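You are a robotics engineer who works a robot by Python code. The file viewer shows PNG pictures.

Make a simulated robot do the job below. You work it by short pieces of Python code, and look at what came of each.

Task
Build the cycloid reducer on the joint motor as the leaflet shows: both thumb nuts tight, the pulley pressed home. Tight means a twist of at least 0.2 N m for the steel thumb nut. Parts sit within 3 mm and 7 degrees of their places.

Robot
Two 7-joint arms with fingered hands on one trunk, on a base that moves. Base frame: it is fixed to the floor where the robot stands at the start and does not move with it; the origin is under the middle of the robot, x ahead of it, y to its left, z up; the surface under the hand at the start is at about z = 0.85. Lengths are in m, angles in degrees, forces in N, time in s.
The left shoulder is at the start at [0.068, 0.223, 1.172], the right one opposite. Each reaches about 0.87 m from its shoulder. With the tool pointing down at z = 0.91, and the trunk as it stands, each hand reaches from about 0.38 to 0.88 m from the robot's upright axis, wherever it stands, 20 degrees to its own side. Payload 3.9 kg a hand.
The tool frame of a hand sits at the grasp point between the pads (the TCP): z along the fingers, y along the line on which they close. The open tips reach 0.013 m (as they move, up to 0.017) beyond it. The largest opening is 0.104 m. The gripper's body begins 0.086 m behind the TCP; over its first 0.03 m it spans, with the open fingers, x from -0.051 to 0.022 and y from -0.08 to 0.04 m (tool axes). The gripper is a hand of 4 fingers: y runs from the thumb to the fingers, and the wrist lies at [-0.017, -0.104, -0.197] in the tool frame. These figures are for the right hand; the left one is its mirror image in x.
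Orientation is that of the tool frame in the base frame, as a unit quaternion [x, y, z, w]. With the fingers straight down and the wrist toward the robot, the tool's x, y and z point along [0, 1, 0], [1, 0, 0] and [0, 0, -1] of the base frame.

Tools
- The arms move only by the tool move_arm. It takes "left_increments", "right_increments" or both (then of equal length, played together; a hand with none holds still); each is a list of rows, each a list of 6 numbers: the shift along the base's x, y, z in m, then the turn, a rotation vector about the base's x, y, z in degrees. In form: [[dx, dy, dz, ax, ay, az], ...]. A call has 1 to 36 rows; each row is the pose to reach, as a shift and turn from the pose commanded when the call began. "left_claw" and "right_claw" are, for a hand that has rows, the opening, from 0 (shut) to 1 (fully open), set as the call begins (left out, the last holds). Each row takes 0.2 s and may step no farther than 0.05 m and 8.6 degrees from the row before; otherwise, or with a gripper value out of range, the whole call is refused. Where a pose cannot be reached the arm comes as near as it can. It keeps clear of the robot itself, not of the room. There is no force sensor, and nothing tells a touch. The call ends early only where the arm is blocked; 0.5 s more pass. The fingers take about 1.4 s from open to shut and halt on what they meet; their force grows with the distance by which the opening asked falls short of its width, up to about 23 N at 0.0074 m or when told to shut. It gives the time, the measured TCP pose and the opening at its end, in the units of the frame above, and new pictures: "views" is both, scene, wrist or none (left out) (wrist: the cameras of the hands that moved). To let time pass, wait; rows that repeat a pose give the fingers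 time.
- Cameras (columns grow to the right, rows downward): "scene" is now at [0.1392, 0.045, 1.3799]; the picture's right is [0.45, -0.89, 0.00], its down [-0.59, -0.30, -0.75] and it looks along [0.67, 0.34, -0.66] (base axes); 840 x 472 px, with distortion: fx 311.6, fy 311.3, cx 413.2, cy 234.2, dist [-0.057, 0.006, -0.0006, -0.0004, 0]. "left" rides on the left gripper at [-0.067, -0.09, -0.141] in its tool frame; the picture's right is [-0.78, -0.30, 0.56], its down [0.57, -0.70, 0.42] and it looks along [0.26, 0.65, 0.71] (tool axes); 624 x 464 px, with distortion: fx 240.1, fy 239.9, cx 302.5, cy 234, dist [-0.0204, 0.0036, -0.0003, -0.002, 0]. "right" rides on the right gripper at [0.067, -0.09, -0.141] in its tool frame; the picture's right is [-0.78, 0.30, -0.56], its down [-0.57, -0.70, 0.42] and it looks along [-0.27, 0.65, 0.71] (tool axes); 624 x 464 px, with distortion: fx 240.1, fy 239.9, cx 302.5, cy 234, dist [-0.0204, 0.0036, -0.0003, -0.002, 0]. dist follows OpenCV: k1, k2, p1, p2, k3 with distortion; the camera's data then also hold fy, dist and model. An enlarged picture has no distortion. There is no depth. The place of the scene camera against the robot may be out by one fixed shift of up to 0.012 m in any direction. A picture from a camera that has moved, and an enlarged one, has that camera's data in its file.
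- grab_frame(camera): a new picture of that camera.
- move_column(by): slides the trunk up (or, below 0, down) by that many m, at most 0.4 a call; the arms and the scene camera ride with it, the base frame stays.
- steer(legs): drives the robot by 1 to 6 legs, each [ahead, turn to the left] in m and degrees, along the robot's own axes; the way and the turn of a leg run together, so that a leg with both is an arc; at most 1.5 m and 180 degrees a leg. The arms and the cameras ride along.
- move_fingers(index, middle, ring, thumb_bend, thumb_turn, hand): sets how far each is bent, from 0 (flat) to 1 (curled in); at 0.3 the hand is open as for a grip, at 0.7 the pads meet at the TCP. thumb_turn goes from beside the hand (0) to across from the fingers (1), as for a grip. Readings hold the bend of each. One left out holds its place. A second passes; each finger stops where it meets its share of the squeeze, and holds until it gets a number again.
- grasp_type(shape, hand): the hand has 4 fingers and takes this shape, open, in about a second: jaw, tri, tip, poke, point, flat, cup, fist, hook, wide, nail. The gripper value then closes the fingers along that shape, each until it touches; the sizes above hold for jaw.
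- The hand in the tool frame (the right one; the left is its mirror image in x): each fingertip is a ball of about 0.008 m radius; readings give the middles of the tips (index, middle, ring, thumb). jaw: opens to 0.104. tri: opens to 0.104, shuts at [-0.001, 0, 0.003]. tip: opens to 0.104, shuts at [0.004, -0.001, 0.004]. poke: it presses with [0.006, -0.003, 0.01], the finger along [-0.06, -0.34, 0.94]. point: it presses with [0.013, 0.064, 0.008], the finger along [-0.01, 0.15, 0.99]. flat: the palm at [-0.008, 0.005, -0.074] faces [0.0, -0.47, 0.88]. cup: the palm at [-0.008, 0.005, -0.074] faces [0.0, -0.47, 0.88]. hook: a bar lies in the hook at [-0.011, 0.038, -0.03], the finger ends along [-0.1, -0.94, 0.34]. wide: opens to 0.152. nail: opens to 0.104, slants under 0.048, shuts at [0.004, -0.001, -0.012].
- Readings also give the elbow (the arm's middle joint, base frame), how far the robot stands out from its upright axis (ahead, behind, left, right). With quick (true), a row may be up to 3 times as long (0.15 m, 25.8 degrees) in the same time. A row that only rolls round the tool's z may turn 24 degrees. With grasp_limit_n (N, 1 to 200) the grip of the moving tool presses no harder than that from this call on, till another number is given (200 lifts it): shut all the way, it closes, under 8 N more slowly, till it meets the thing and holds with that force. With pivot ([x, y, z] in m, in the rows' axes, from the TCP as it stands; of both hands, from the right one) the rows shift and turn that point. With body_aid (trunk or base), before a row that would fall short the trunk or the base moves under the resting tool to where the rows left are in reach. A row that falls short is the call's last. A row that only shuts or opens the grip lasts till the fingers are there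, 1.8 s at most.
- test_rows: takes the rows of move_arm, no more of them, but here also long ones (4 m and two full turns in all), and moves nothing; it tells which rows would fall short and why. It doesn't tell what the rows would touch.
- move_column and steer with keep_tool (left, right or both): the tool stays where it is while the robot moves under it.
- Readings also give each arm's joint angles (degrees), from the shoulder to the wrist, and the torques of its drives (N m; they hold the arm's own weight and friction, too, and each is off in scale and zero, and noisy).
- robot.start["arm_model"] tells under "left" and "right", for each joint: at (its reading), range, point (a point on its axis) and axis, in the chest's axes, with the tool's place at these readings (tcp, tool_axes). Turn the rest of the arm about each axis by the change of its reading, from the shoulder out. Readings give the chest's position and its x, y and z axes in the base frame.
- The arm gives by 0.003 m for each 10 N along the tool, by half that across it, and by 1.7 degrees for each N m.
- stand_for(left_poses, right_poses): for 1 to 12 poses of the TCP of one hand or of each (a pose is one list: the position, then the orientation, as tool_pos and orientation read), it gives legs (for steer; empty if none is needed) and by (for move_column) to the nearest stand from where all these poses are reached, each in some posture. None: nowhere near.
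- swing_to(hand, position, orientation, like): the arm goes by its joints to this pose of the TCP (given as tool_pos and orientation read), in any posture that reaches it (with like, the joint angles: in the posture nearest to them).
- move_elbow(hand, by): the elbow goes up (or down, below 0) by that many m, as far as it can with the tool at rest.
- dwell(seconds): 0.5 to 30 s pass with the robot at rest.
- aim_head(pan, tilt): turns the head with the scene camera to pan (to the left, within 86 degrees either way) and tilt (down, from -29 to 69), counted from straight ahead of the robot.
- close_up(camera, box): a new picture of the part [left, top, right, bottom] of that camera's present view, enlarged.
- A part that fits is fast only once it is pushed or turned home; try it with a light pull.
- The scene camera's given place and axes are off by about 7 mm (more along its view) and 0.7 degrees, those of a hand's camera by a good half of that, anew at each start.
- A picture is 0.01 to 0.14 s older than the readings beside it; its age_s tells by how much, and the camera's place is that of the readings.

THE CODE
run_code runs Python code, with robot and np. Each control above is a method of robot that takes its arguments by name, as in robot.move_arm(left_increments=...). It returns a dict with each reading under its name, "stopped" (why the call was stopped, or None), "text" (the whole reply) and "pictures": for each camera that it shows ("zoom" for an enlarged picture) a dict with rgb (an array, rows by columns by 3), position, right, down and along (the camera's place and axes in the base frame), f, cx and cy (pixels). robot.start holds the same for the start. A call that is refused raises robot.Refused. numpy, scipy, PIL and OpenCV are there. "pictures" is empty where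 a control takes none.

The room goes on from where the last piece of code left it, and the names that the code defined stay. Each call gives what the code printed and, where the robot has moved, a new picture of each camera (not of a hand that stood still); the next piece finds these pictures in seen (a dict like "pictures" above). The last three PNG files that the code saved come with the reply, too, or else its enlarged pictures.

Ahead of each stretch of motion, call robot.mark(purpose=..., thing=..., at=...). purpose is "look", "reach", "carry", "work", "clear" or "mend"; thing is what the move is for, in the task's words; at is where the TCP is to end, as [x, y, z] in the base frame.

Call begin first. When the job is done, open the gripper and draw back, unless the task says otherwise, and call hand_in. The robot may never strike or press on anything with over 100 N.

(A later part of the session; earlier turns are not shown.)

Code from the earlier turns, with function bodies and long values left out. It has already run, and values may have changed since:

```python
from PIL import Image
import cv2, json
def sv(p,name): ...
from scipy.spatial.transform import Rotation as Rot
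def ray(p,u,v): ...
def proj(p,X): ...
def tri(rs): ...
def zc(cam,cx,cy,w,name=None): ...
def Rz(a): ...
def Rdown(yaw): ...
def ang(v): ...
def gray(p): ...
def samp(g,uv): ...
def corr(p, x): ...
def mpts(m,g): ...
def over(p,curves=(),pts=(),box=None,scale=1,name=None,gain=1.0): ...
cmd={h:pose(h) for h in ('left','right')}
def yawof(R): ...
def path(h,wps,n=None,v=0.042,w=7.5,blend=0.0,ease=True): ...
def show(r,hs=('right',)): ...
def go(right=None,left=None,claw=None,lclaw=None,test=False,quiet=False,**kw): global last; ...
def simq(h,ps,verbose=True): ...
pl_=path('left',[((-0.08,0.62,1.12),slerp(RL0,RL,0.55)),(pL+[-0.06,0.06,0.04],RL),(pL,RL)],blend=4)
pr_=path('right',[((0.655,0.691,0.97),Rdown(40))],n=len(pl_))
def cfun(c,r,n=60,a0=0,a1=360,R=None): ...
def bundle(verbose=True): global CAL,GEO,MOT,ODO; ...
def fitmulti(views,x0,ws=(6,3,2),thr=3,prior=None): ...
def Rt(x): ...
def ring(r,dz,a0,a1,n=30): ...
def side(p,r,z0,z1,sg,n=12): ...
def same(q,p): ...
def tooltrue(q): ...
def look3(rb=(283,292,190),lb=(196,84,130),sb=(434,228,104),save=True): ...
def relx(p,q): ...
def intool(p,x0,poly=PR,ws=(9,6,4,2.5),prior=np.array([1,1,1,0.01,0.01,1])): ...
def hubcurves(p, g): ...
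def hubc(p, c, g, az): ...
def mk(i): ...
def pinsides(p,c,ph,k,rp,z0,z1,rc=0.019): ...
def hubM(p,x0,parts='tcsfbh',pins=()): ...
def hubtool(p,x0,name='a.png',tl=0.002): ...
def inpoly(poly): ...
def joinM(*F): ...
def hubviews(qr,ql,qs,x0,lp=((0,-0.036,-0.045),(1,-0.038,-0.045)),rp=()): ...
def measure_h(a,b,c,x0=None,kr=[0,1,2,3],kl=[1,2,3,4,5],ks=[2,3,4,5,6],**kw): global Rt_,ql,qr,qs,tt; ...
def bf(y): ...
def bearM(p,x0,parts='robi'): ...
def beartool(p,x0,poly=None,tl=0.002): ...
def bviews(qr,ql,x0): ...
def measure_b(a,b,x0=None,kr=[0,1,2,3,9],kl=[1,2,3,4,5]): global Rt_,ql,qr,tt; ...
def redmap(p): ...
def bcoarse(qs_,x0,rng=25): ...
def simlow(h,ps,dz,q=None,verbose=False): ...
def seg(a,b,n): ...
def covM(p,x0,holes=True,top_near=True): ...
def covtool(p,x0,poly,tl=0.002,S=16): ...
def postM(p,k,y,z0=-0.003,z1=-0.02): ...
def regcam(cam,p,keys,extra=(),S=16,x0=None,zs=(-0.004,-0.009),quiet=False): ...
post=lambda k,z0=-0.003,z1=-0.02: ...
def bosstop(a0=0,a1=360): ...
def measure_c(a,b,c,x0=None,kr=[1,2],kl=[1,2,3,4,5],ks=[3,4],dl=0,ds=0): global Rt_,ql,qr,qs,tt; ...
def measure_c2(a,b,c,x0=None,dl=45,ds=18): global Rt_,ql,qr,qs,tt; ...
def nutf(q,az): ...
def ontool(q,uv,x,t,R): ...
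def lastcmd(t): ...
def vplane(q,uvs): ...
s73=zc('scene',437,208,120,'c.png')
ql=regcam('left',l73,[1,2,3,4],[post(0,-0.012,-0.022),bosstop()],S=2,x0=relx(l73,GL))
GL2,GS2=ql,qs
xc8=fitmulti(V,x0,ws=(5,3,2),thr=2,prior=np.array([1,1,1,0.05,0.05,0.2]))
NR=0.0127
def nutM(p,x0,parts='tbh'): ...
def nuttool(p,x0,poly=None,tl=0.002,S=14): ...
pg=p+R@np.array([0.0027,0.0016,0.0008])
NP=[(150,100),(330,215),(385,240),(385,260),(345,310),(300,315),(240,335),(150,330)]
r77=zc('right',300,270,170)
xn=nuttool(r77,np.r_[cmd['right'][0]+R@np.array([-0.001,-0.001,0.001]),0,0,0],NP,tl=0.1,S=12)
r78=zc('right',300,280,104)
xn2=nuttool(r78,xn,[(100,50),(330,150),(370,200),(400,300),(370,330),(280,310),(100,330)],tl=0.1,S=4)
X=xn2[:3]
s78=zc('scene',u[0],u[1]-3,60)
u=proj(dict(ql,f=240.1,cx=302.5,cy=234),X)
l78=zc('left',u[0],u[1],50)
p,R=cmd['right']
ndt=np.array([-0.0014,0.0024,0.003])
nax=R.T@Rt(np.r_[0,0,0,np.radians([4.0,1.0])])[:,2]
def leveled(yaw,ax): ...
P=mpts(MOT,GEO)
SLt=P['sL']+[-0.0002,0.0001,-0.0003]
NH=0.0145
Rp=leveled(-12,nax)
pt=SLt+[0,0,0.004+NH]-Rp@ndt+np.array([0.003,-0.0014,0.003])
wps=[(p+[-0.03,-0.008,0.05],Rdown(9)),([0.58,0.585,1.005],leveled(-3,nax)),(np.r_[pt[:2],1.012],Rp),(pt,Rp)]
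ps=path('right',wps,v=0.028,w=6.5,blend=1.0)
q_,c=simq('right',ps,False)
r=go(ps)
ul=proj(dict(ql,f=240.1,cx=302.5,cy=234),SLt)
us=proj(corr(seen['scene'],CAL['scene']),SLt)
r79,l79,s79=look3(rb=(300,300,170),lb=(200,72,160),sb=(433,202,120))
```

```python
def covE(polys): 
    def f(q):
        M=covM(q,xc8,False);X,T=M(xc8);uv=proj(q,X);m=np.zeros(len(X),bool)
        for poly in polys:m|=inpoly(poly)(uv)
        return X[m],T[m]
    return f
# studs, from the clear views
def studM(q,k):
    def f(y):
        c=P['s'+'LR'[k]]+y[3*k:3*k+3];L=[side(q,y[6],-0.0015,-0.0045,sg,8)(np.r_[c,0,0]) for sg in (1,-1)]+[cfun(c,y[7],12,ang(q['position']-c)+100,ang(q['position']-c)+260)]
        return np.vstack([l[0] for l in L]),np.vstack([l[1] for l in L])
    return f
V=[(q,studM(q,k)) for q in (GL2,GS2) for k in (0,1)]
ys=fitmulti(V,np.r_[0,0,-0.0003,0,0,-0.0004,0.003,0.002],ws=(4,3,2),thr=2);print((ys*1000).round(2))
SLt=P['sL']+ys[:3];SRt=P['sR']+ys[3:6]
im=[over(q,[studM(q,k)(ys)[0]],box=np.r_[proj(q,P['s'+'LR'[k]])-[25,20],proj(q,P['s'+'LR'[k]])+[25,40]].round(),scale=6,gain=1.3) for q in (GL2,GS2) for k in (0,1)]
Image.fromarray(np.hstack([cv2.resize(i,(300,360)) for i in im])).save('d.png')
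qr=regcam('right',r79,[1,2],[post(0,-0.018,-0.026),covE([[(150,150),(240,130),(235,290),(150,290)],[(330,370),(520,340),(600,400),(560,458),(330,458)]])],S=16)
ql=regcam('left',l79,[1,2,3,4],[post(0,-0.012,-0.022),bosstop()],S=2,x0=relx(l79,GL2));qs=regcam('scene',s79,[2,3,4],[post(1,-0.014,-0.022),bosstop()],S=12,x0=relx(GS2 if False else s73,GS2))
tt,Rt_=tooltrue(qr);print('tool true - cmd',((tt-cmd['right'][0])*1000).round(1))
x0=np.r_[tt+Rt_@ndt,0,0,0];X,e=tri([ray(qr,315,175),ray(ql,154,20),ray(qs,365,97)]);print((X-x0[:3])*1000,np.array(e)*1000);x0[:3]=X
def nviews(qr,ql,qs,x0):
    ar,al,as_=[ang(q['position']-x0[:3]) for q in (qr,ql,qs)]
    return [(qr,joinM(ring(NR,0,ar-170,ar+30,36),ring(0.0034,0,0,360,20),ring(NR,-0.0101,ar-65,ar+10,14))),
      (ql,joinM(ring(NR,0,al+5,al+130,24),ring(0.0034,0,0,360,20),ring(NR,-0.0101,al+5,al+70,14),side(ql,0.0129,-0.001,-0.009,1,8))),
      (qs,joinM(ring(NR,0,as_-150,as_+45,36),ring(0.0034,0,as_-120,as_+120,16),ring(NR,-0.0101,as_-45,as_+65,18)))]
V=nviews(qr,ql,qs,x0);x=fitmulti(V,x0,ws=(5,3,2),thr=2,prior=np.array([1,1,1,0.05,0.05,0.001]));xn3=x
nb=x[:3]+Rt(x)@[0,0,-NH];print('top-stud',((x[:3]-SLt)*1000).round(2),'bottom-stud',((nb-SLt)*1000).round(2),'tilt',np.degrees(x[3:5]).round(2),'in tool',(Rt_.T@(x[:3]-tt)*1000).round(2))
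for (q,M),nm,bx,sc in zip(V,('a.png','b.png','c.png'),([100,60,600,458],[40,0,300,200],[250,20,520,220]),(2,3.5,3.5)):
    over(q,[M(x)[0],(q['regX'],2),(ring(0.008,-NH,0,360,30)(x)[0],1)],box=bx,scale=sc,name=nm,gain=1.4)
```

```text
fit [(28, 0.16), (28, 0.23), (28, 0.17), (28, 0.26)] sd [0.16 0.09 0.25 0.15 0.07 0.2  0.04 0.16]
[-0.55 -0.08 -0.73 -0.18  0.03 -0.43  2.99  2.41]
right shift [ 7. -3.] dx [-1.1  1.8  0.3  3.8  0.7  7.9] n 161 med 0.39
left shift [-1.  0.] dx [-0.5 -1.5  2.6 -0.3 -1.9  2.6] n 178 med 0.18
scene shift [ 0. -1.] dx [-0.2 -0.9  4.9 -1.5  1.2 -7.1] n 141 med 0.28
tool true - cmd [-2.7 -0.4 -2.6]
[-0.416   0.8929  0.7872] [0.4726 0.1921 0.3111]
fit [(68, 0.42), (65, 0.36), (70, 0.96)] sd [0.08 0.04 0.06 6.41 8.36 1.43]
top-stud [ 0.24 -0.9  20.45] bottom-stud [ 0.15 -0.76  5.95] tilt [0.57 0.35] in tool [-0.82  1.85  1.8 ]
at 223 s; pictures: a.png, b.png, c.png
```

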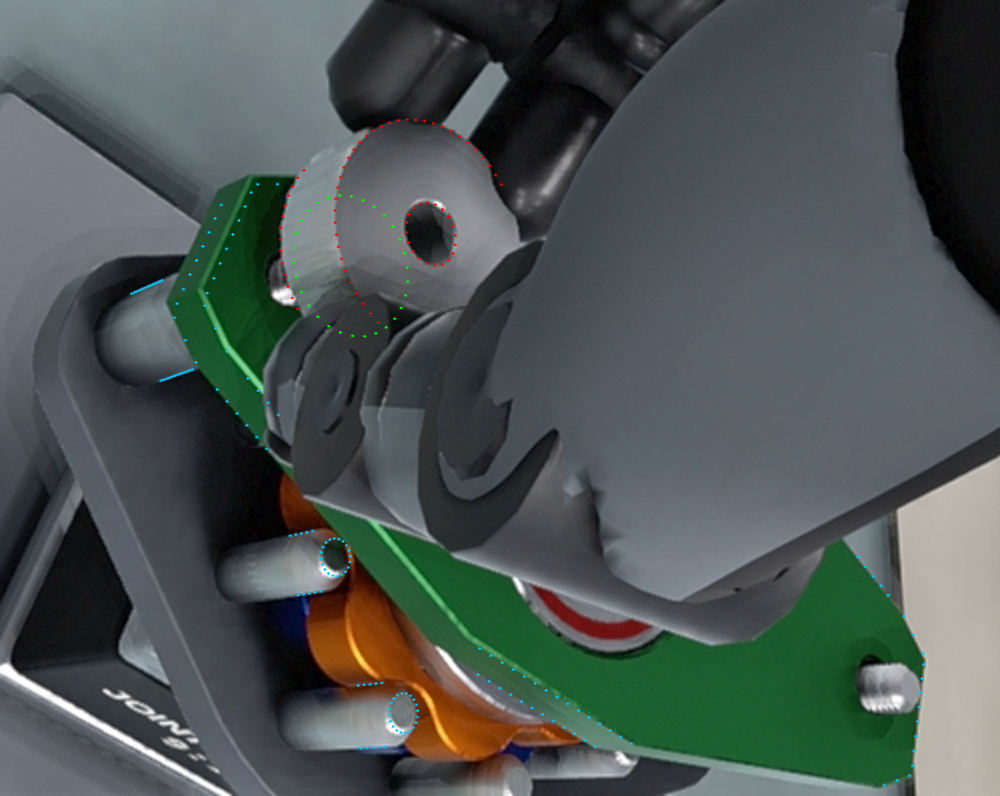

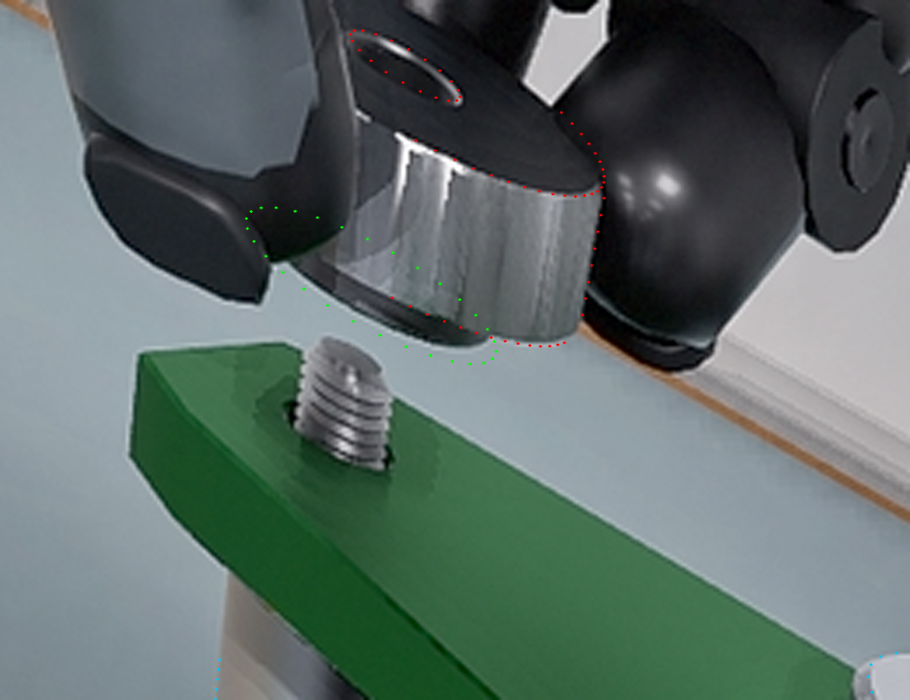

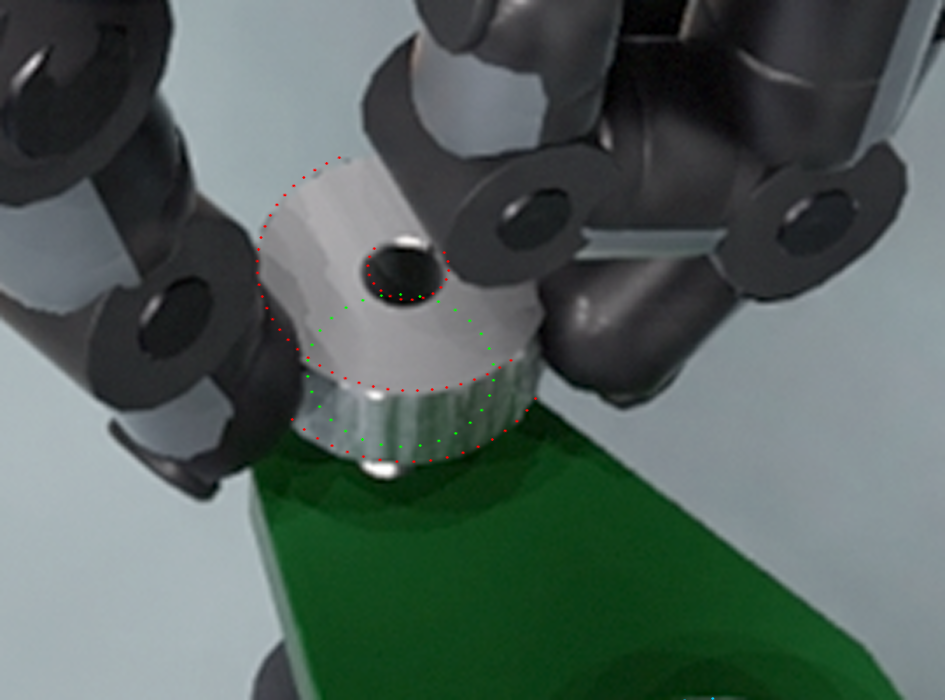

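```python
NH=0.0133;ndt=np.array([-0.0008,0.0019,0.0018])
p,R=cmd['right'];d=np.array([-0.0002,0.0006,0]);p2=p+d+[0,0,-0.0088]
robot.mark(purpose='carry',thing='first thumb nut',at=p2.tolist())
r=go([(p+d+[0,0,-z],R) for z in (0.002,0.005,0.0073,0.0088)])
def measure_n(ST,x0=None,k=0,save=True):
    global qr,ql,qs,tt,Rt_,pr_,pl_,ps_
    pr_,pl_,ps_=look3(rb=(300,300,170),lb=(200,72,160),sb=(433,202,120),save=False)
    qr=regcam('right',pr_,[1,2],[post(0,-0.018,-0.026),covE([[(150,150),(240,130),(235,290),(150,290)],[(330,370),(520,340),(600,400),(560,458),(330,458)]])],S=16)
    ql=regcam('left',pl_,[1,2,3,4],[post(0,-0.012,-0.022),bosstop()],S=3,x0=relx(pl_,GL2));qs=regcam('scene',ps_,[2,3,4],[post(1,-0.014,-0.022),bosstop()],S=12,x0=relx(s73,GS2))
    tt,Rt_=tooltrue(qr);print('tool true - cmd',((tt-cmd['right'][0])*1000).round(1))
    if x0 is None:x0=np.r_[tt+Rt_@ndt,0,0,0]
    V=nviews(qr,ql,qs,x0);x=fitmulti(V,x0,ws=(6,4,3,2),thr=2,prior=np.array([1,1,1,0.05,0.05,0.001]))
    nb=x[:3]+Rt(x)@[0,0,-NH];print('top-stud',((x[:3]-ST)*1000).round(2),'bottom-stud',((nb-ST)*1000).round(2),'tilt',np.degrees(x[3:5]).round(2),'in tool',(Rt_.T@(x[:3]-tt)*1000).round(2))
    for (q,M),nm,bx,sc in zip(V,('a.png','b.png','c.png'),([100,60,600,458],[40,0,300,200],[250,20,520,220]),(2,3.5,3.5)):
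        over(q,[M(x)[0],(q['regX'],2),(ring(0.008,-NH,0,360,30)(x)[0],1)],box=bx,scale=sc,name=nm,gain=1.4)
    return x
xn4=measure_n(SLt)
```

```text
["right joints allow a turn about the tool's z of: [230.0, -110.0]"]
right t=224.0 [0.4486 0.5553 0.9836] yaw -12.0 err mm [-1.9  0.3  0.2] deg [ 0.1 -0.1 -0. ] w 0.0171 elbow [0.5679, 0.39, 1.3629] H 1.348
  q [77.5, 60.3, -98.5, 100.8, -109.6, 94.3, -31.4] tq [12.83, 4.26, 7.35, -0.6, 0.48, 0.08, 0.05]
  tips [[0.0082, 0.0167, 0.004], [-0.0111, 0.0168, 0.0042], [-0.0296, -0.0047, -0.0622], [-0.0001, -0.018, 0.0034]] [0.63, 0.63, 1.0, 0.64, 1.0]
right shift [ 8. -7.] dx [-1.7  1.6 -0.1 -0.1  0.1  2.5] n 145 med 0.51
left shift [-2.  0.] dx [-1.3 -0.6  1.3  0.3 -2.2  0.2] n 178 med 0.18
scene shift [0. 0.] dx [-0.3 -0.9  5.1 -1.4  1.3 -7.1] n 141 med 0.34
tool true - cmd [-2.5  0.1 -1.2]
fit [(69, 0.38), (66, 0.64), (69, 1.14)] sd [0.08 0.05 0.08 6.5  9.8  1.43]
top-stud [ 0.29  0.13 13.39] bottom-stud [0.06 0.15 0.09] tilt [0.11 0.98] in tool [-0.98  1.91  1.47]
at 224 s; pictures: scene, right, a.png, b.png, c.png
```

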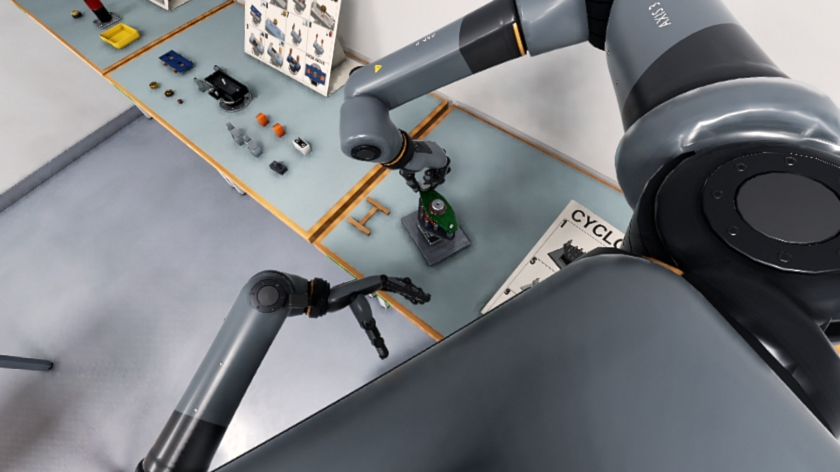

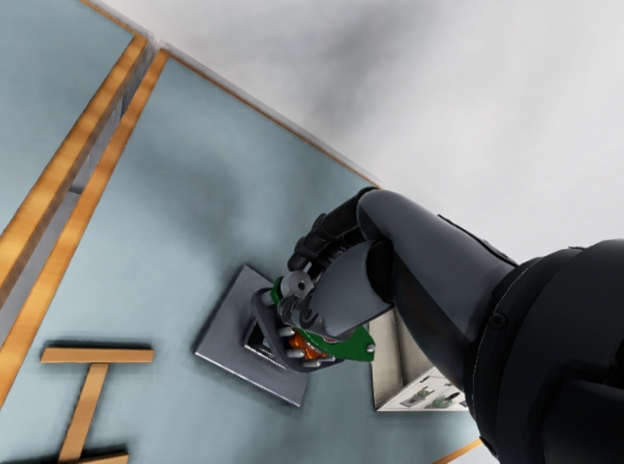

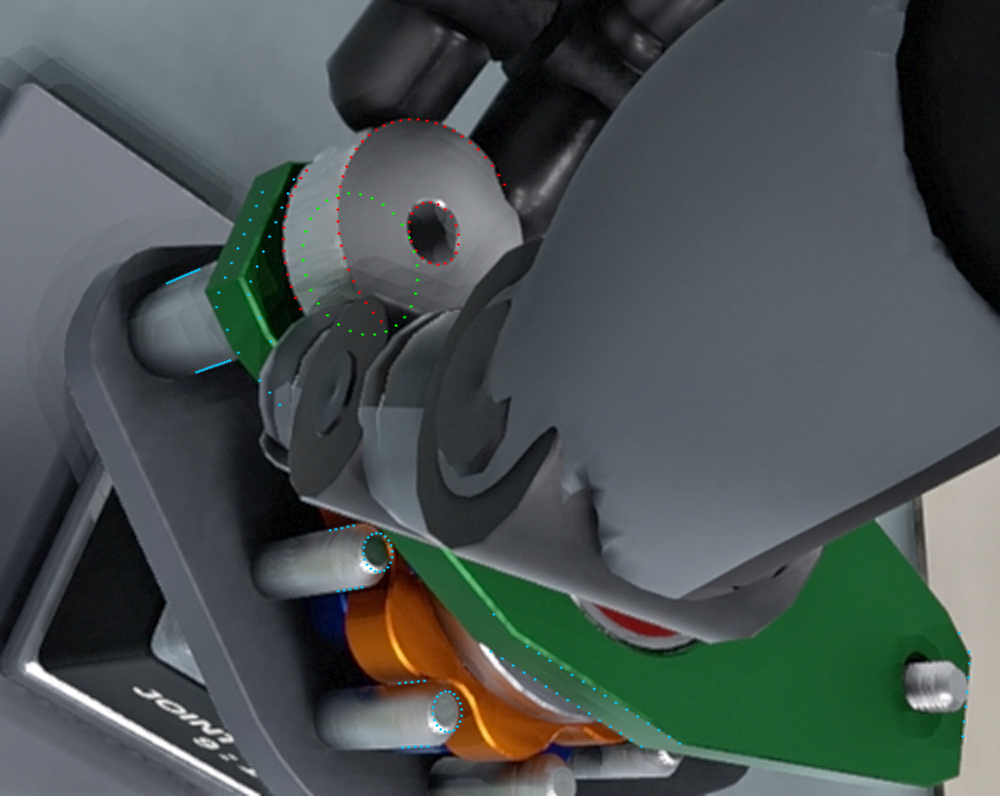

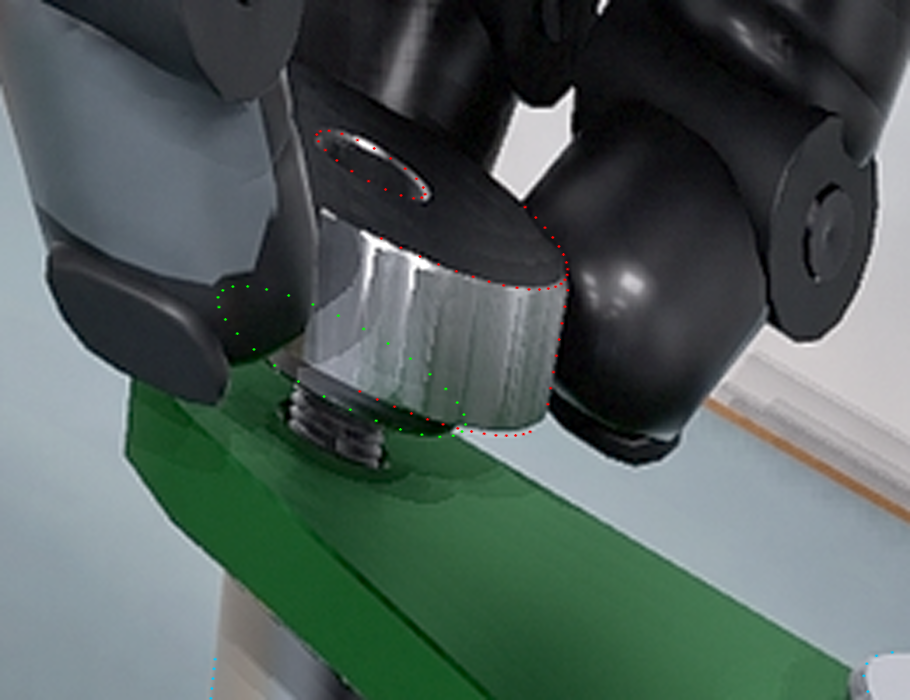

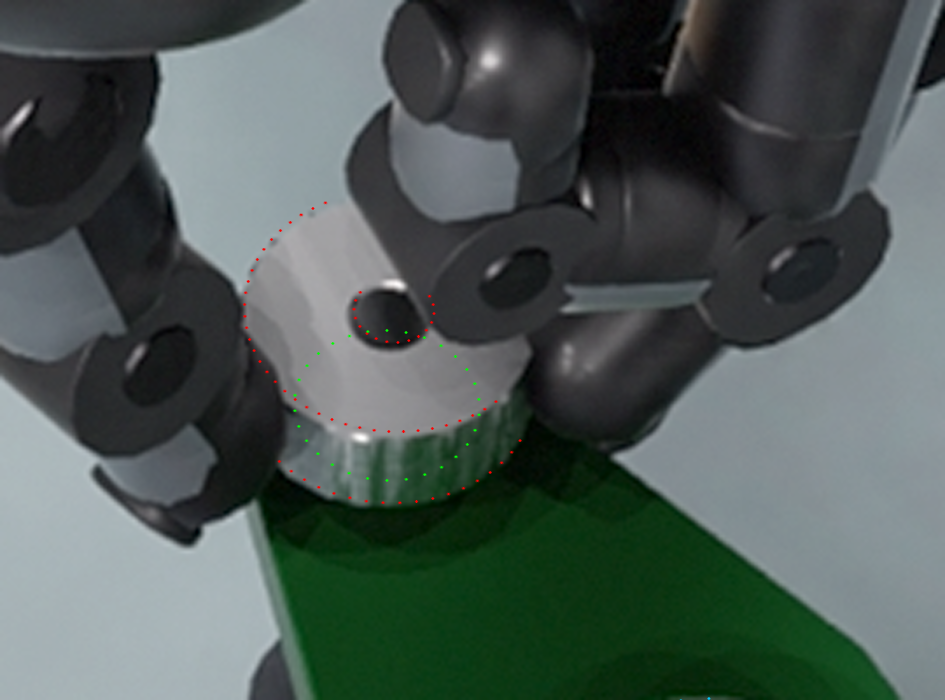

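```python
def turn(c,deg,dz=0,step=8.4,start=None,ease=True):
    p,R=start or cmd['right'];n=int(np.ceil(abs(deg)/step))+(1 if ease else 0)
    w=np.ones(n)
    if ease and n>2:w[0]=w[-1]=0.5
    s=np.cumsum(w)/w.sum()
    return [(c+Rz(deg*k)@(p-c)+[0,0,dz*k],Rz(deg*k)@R) for k in s]
p,R=cmd['right'];cN=p+R@np.array([-0.0009,0.0019,0.0015])
ps=turn(cN,-230,-0.0006);simq('right',ps[::2]);t=go(ps,test=True)
ps2=turn(cN,80);simq('right',ps2);t=go(ps2,test=True)
print([ (j['range']) for j in robot.start['arm_model']['right']['joints']] if 'joints' in robot.start['arm_model']['right'] else robot.start['arm_model']['right'])
```

```text
[0.451 0.555 0.983] -16 True [  77   60  -98   99 -108   95  -29] c 0.186 [0.57 0.39 1.36]
[0.451 0.555 0.983] -33 True [  75   59  -95   92 -100   98  -20] c 0.181 [0.56 0.39 1.35]
[0.452 0.556 0.983] -49 True [ 72  58 -93  86 -93 100 -11] c 0.172 [0.56 0.39 1.34]
[0.452 0.556 0.983] -65 True [ 70  58 -91  81 -86 100  -1] c 0.164 [0.57 0.39 1.33]
[0.453 0.556 0.983] -82 True [ 67  59 -88  78 -79  99   9] c 0.156 [0.57 0.38 1.32]
[0.453 0.555 0.983] -98 True [ 64  61 -86  76 -72  97  19] c 0.150 [0.58 0.37 1.32]
[0.454 0.555 0.983] -115 True [ 61  64 -84  76 -66  92  30] c 0.146 [0.59 0.35 1.31]
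[0.454 0.554 0.983] -131 True [ 57  68 -81  78 -60  85  41] c 0.145 [0.6  0.33 1.31]
[0.454 0.554 0.983] -148 True [ 53  72 -79  82 -55  77  51] c 0.140 [0.61 0.3  1.32]
[0.454 0.553 0.983] -164 True [ 49  77 -78  87 -51  67  62] c 0.135 [0.62 0.28 1.32]
[0.454 0.553 0.983] 180 True [ 46  82 -77  93 -48  55  72] c 0.129 [0.63 0.25 1.33]
[0.454 0.552 0.983] 163 True [ 43  87 -77 100 -46  42  84] c 0.110 [0.63 0.23 1.35]
[0.453 0.552 0.983] 147 True [ 42  91 -79 106 -48  28  98] c 0.099 [0.63 0.22 1.36]
[0.453 0.552 0.983] 130 True [ 48  94 -86 111 -60  16 124] c 0.099 [0.63 0.21 1.38]
[0.452 0.551 0.983] 118 True [ 62  95 -98 114 -91  13 167] c 0.097 [0.63 0.22 1.4 ]
every row is in reach
right fingertips at the last pose, as now bent (base frame): [[0.436, 0.565, 0.976], [0.452, 0.573, 0.977], [0.475, 0.56, 1.045], [0.459, 0.537, 0.977]]
[0.45  0.555 0.983] -8 True [  78   61  -99  103 -112   93  -34] c 0.184 [0.57 0.39 1.37]
[0.45  0.555 0.983] 0 True [  79   63 -100  106 -115   91  -38] c 0.182 [0.57 0.38 1.37]
[0.45  0.554 0.983] 8 True [  80   64 -102  109 -119   88  -43] c 0.178 [0.58 0.38 1.38]
[0.45  0.554 0.983] 16 True [  81   66 -103  113 -123   86  -47] c 0.174 [0.58 0.37 1.38]
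[0.45  0.554 0.983] 24 True [  82   68 -105  116 -127   82  -52] c 0.168 [0.58 0.36 1.39]
[0.45  0.553 0.983] 32 True [  83   70 -106  118 -131   78  -57] c 0.162 [0.59 0.35 1.4 ]
[0.45  0.553 0.983] 40 True [  83   73 -108  121 -135   74  -62] c 0.154 [0.59 0.34 1.4 ]
[0.45  0.553 0.983] 48 True [  84   75 -109  123 -139   69  -68] c 0.146 [0.6  0.33 1.41]
[0.45  0.553 0.983] 56 True [  85   78 -111  125 -142   64  -73] c 0.138 [0.6  0.32 1.41]
[0.45  0.552 0.983] 64 True [  86   81 -113  126 -145   58  -79] c 0.130 [0.61 0.31 1.42]
[0.45  0.552 0.983] 68 True [  86   82 -114  126 -146   54  -83] c 0.126 [0.61 0.3  1.42]
every row is in reach
right fingertips at the last pose, as now bent (base frame): [[0.448, 0.572, 0.976], [0.465, 0.565, 0.978], [0.47, 0.54, 1.046], [0.442, 0.537, 0.978]]
{'at': [100.29, 41.47, -62.89, 96.76, -108.25, 94.01, -105.54], 'range': [[-66.0, 170.0], [-23.0, 147.0], [-147.0, 147.0], [2.0, 144.0], [-164.0, 164.0], [-115.0, 115.0], [-172.0, 172.0]], 'point': [[0.0698, -0.1537, 0.0001], [0.09, -0.2161, 0.0232], [0.1678, -0.246, 0.0472], [0.3577, -0.2882, 0.1108], [0.4039, -0.1903, 0.1435], [0.3962, 0.0489, 0.1581], [0.4293, 0.049, 0.1142]], 'axis': [[0.0, -0.9554, 0.2954], [0.1788, -0.2906, -0.94], [0.8969, -0.3447, 0.2771], [-0.3435, -0.1482, 0.9274], [0.1711, 0.9611, 0.2169], [-0.7694, 0.2679, -0.5799], [0.6019, 0.0002, -0.7985]], 'slides': [False, False, False, False, False, False, False], 'tcp': [0.5006, 0.0658, -0.0384], 'tool_axes': [[-0.0002, 1.0, 0.0001], [1.0, 0.0002, 0.0002], [0.0002, 0.0001, -1.0]]}
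at 224 s; pictures: scene
```

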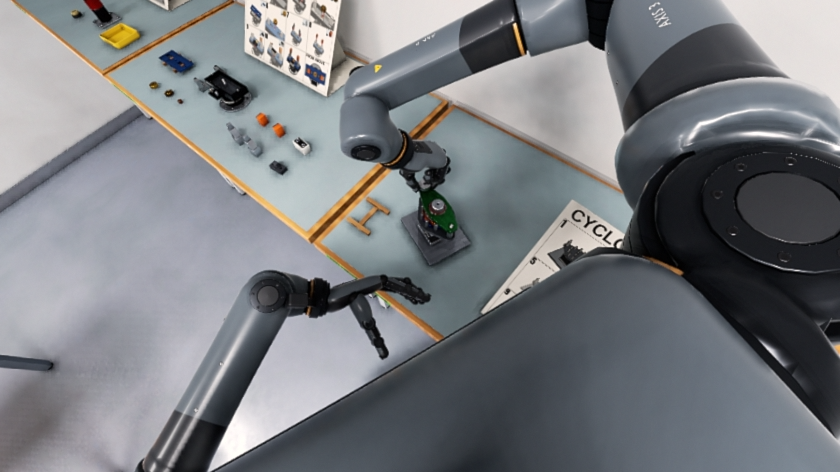

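```python
ps=turn(cN,-195,-0.0005)
robot.mark(purpose='work',thing='first thumb nut',at=ps[-1][0].tolist())
r=go(ps)
pr_,pl_,ps_=look3(rb=(300,290,200),lb=(200,72,160),sb=(433,202,120),save=False)
over(pr_,name='a.png',gain=1.4);l80=zc('left',156,38,60,'b.png');sv(ps_,'c.png')
```

```text
["right joints allow a turn about the tool's z of: [30.0, -340.0]"]
right t=229.3 [0.4507 0.5534 0.9817] yaw 152.9 err mm [-2.6  1.6 -1.2] deg [-0.3  0.2 -0.1] w 0.0181 elbow [0.6306, 0.2216, 1.3506] H 1.349
  q [41.4, 88.7, -77.3, 103.3, -47.0, 33.4, 92.5] tq [8.81, 10.48, 7.46, -0.76, 0.67, -0.62, -0.03]
  tips [[0.0082, 0.0167, 0.004], [-0.0115, 0.0168, 0.0033], [-0.0307, -0.0038, -0.0641], [-0.0001, -0.018, 0.0034]] [0.63, 0.64, 1.0, 0.63, 1.0]
at 229 s; pictures: scene, right, a.png, b.png, c.png
```

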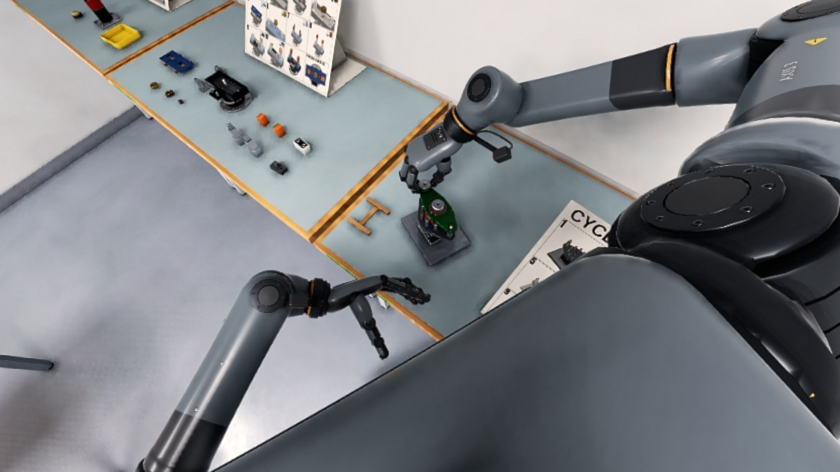

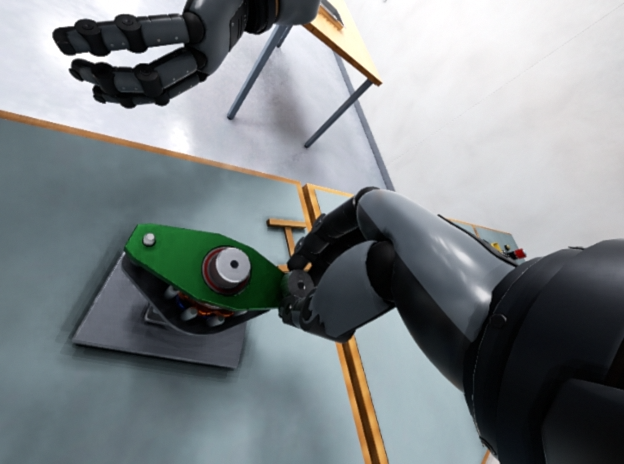

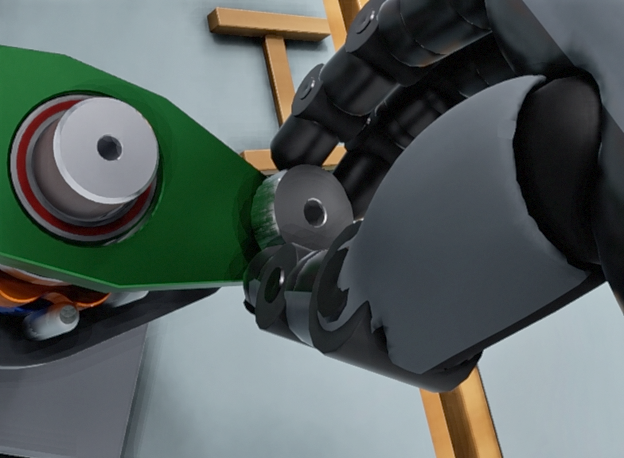

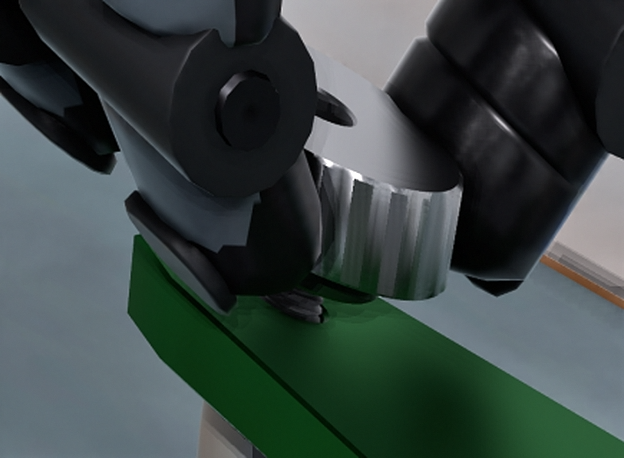

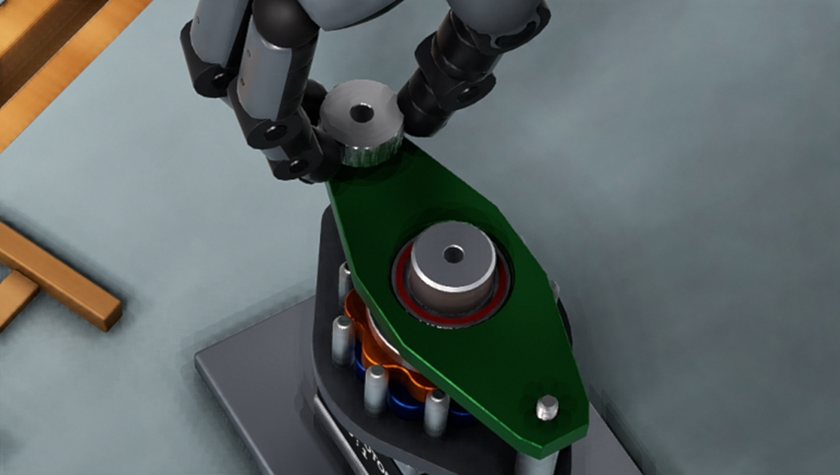

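```python
def nut_ls(ST,k,pl=None,ps=None,x0=None,la=(5,130),sa=(-150,150),tl=0.03,draw=True,kl=None):
    global ql,qs
    pl=pl or zc('left',200,72,160);ps=ps or zc('scene',433,202,120)
    ql=regcam('left',pl,kl or [1,2,3,4],[post(0,-0.012,-0.022),bosstop()],S=3,x0=relx(pl,GL2),quiet=True);qs=regcam('scene',ps,[2,3,4],[post(1,-0.014,-0.022),bosstop()],S=12,x0=relx(s73,GS2),quiet=True)
    u=proj(dict(ql,f=240.1,cx=302.5,cy=234),ST+[0,0,0.004]);zl=same(ql,zc('left',u[0]+3,u[1],62))
    if x0 is None:x0=np.r_[ST+[0,0,0.012],0,0,0]
    al,as_=[ang(q['position']-x0[:3]) for q in (ql,qs)]
    V=[(zl,joinM(ring(NR,0,al+la[0],al+la[1],30),ring(NR,-0.0098,al+max(la[0],-70),al+min(la[1],70),18))),
       (qs,joinM(ring(NR,0,as_+sa[0],as_+sa[1],40),ring(0.0034,0,0,360,16),ring(NR,-0.0098,as_-45,as_+60,18)))]
    best=None
    for dz in np.arange(-0.007,0.003,0.0002):
        x=x0.copy();x[2]+=dz;s=0
        for q,M in V:
            X,T=M(x);uv=proj(q,X);t=proj(q,X+T*1e-4)-uv;t/=np.linalg.norm(t,axis=1)[:,None];nr=np.stack([-t[:,1],t[:,0]],1)*(2.5 if q is zl else 1.2);g=gray(q)**0.6
            s+=np.sqrt(np.abs(samp(g,uv+nr)-samp(g,uv-nr))).sum()
        if best is None or s>best[0]:best=(s,x)
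    x=fitmulti(V,best[1],ws=(6,4,3,2),thr=2,prior=np.array([1,1,1,tl,tl,0.001]))
    print('top-stud',((x[:3]-ST)*1000).round(2),'gap to cover %.2f'%((x[2]-NH-xc8[2])*1000),'tilt',np.degrees(x[3:5]).round(2))
    if draw:
        over(zl,[V[0][1](x)[0]],scale=1.4,name='b.png',gain=1.4);u=proj(qs,x[:3]);over(qs,[V[1][1](x)[0]],box=[u[0]-130,max(0,u[1]-90),u[0]+130,u[1]+110],scale=3.4,name='c.png',gain=1.4)
    return x
xn5=nut_ls(SLt,0,pl_,ps_,la=(-5,125))
```

```text
fit [(46, 0.49), (73, 0.41)] sd [0.14 0.07 0.11 7.1  6.88 1.43]
top-stud [-0.75 -0.32 13.21] gap to cover 5.17 tilt [-1.47 -0.96]
at 229 s; pictures: b.png, c.png
```

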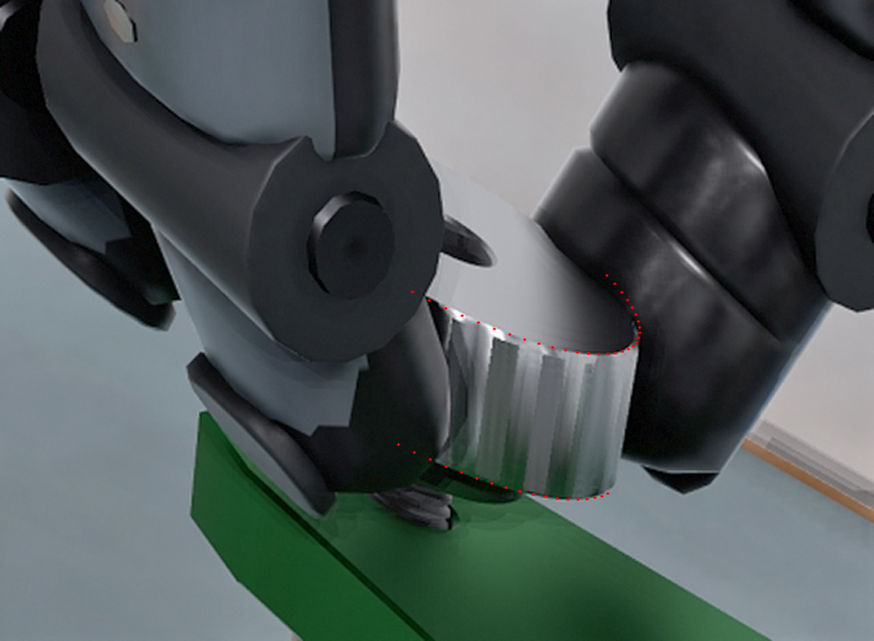

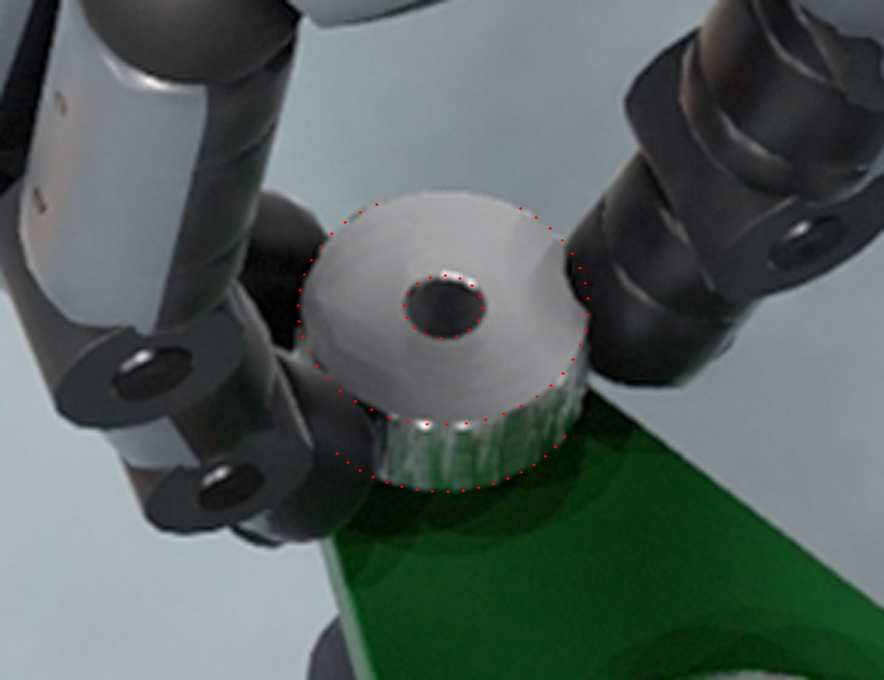

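```python
p,R=cmd['right'];p1=p+[0,0,0.003]
robot.mark(purpose='work',thing='first thumb nut',at=p1.tolist())
r=go([(p+[0,0,0.0015],R),(p1,R)])
xn6=nut_ls(SLt,0,la=(-5,125),x0=np.r_[SLt+[0,0,0.015],0,0,0])
```

```text
["right joints allow a turn about the tool's z of: [30.0, -340.0]"]
right t=229.8 [0.4515 0.5533 0.9819] yaw 152.9 err mm [-1.8  1.5 -4. ] deg [-0.3  0.2 -0.1] w 0.018 elbow [0.6306, 0.2216, 1.3506] H 1.3489
  q [41.4, 88.8, -77.2, 103.3, -47.0, 33.6, 92.5] tq [10.95, 11.18, 8.68, -1.42, 0.85, -0.63, -0.02]
  tips [[0.0082, 0.0167, 0.004], [-0.0115, 0.0168, 0.0033], [-0.0307, -0.0038, -0.0641], [-0.0001, -0.018, 0.0034]] [0.63, 0.63, 1.0, 0.63, 1.0]
fit [(46, 0.38), (74, 0.44)] sd [0.12 0.06 0.09 6.74 4.91 1.43]
top-stud [-0.61 -0.21 13.08] gap to cover 5.04 tilt [-1.53 -0.53]
at 230 s; pictures: scene, b.png, c.png
```

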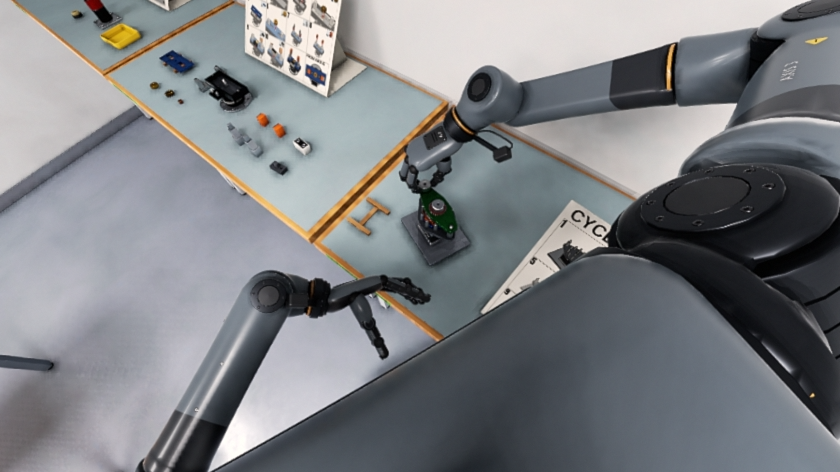

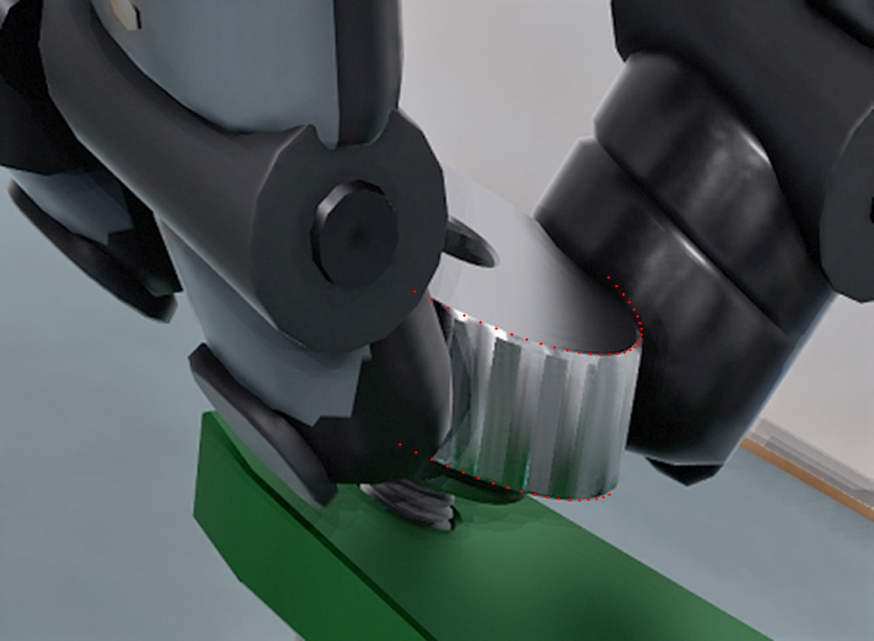

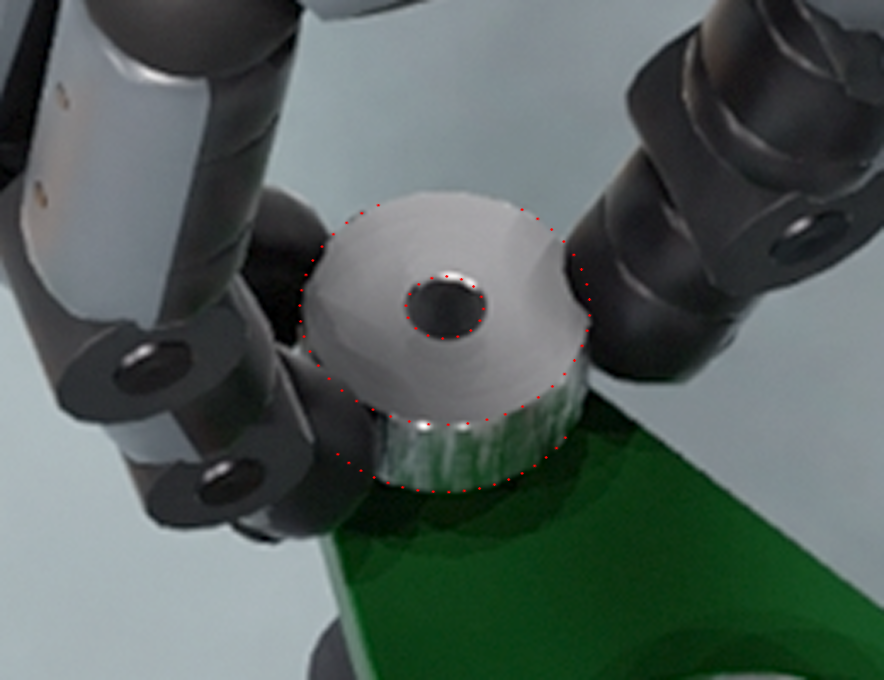

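```python
def rolls(pc,y0,y1,step):
    d=y1-y0;n=int(np.ceil(abs(d)/step))+1;w=np.ones(n);w[0]=w[-1]=0.5;s=np.cumsum(w)/w.sum()
    return [(np.array(pc,float),Rdown(y0+d*k)) for k in s]
p,R=cmd['right'];print(cN,SLt,yawof(R))
pc=np.array([0.4518,0.5532,0.9832]);Y0=-207;Y1=88
robot.mark(purpose='work',thing='first thumb nut',at=pc.tolist())
pre=[(p+[0,0,-0.0015],R),(p+[0,0,-0.0015],R),(pc,Rdown(Y0))]
ps=pre+rolls(pc,Y0,Y1,18);print(len(ps),simq('right',ps,False))
r=go(ps,claw=0.038/0.104,grasp_limit_n=10)
r81=zc('right',300,280,170);xn=nuttool(r81,np.r_[pc+[0,0,0],0,0,0],[(150,100),(400,150),(385,260),(340,310),(240,330),(150,330)],S=12)
l81=zc('left',156,38,60,'b.png')
```

```text
[0.4521 0.5536 0.982 ] [0.4493 0.5535 0.9674] 153.00603983008148
21 (array([  88.0061,   89.0085, -118.477 ,  123.1414, -144.3238,   30.3619, -103.1027]), np.float64(0.10074118823335684))
["right joints allow a turn about the tool's z of: [320.0, -20.0]"]
right t=234.4 [0.4494 0.5544 0.9812] yaw 88.3 err mm [-2.4  1.2 -2. ] deg [ 0.2 -0.   0.3] w 0.038 elbow [0.6173, 0.2712, 1.432] H 1.3489
  q [89.3, 87.9, -120.2, 123.3, -146.2, 30.3, -100.6] tq [9.13, 3.11, 6.36, -0.7, 0.15, -0.15, 0.13]
  tips [[0.0087, 0.0264, 0.0044], [-0.011, 0.0272, 0.0038], [-0.0302, -0.0073, -0.054], [-0.0002, -0.028, 0.0026]] [0.56, 0.55, 0.95, 0.56, 1.0]
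fit [(86, 0.31)] sd [0.22 0.28 0.47 2.84 3.33 1.43]
in tool [-0.41  1.15  1.37] tilt [-0.01  0.04]
at 234 s; pictures: scene, right, a.png, b.png
```

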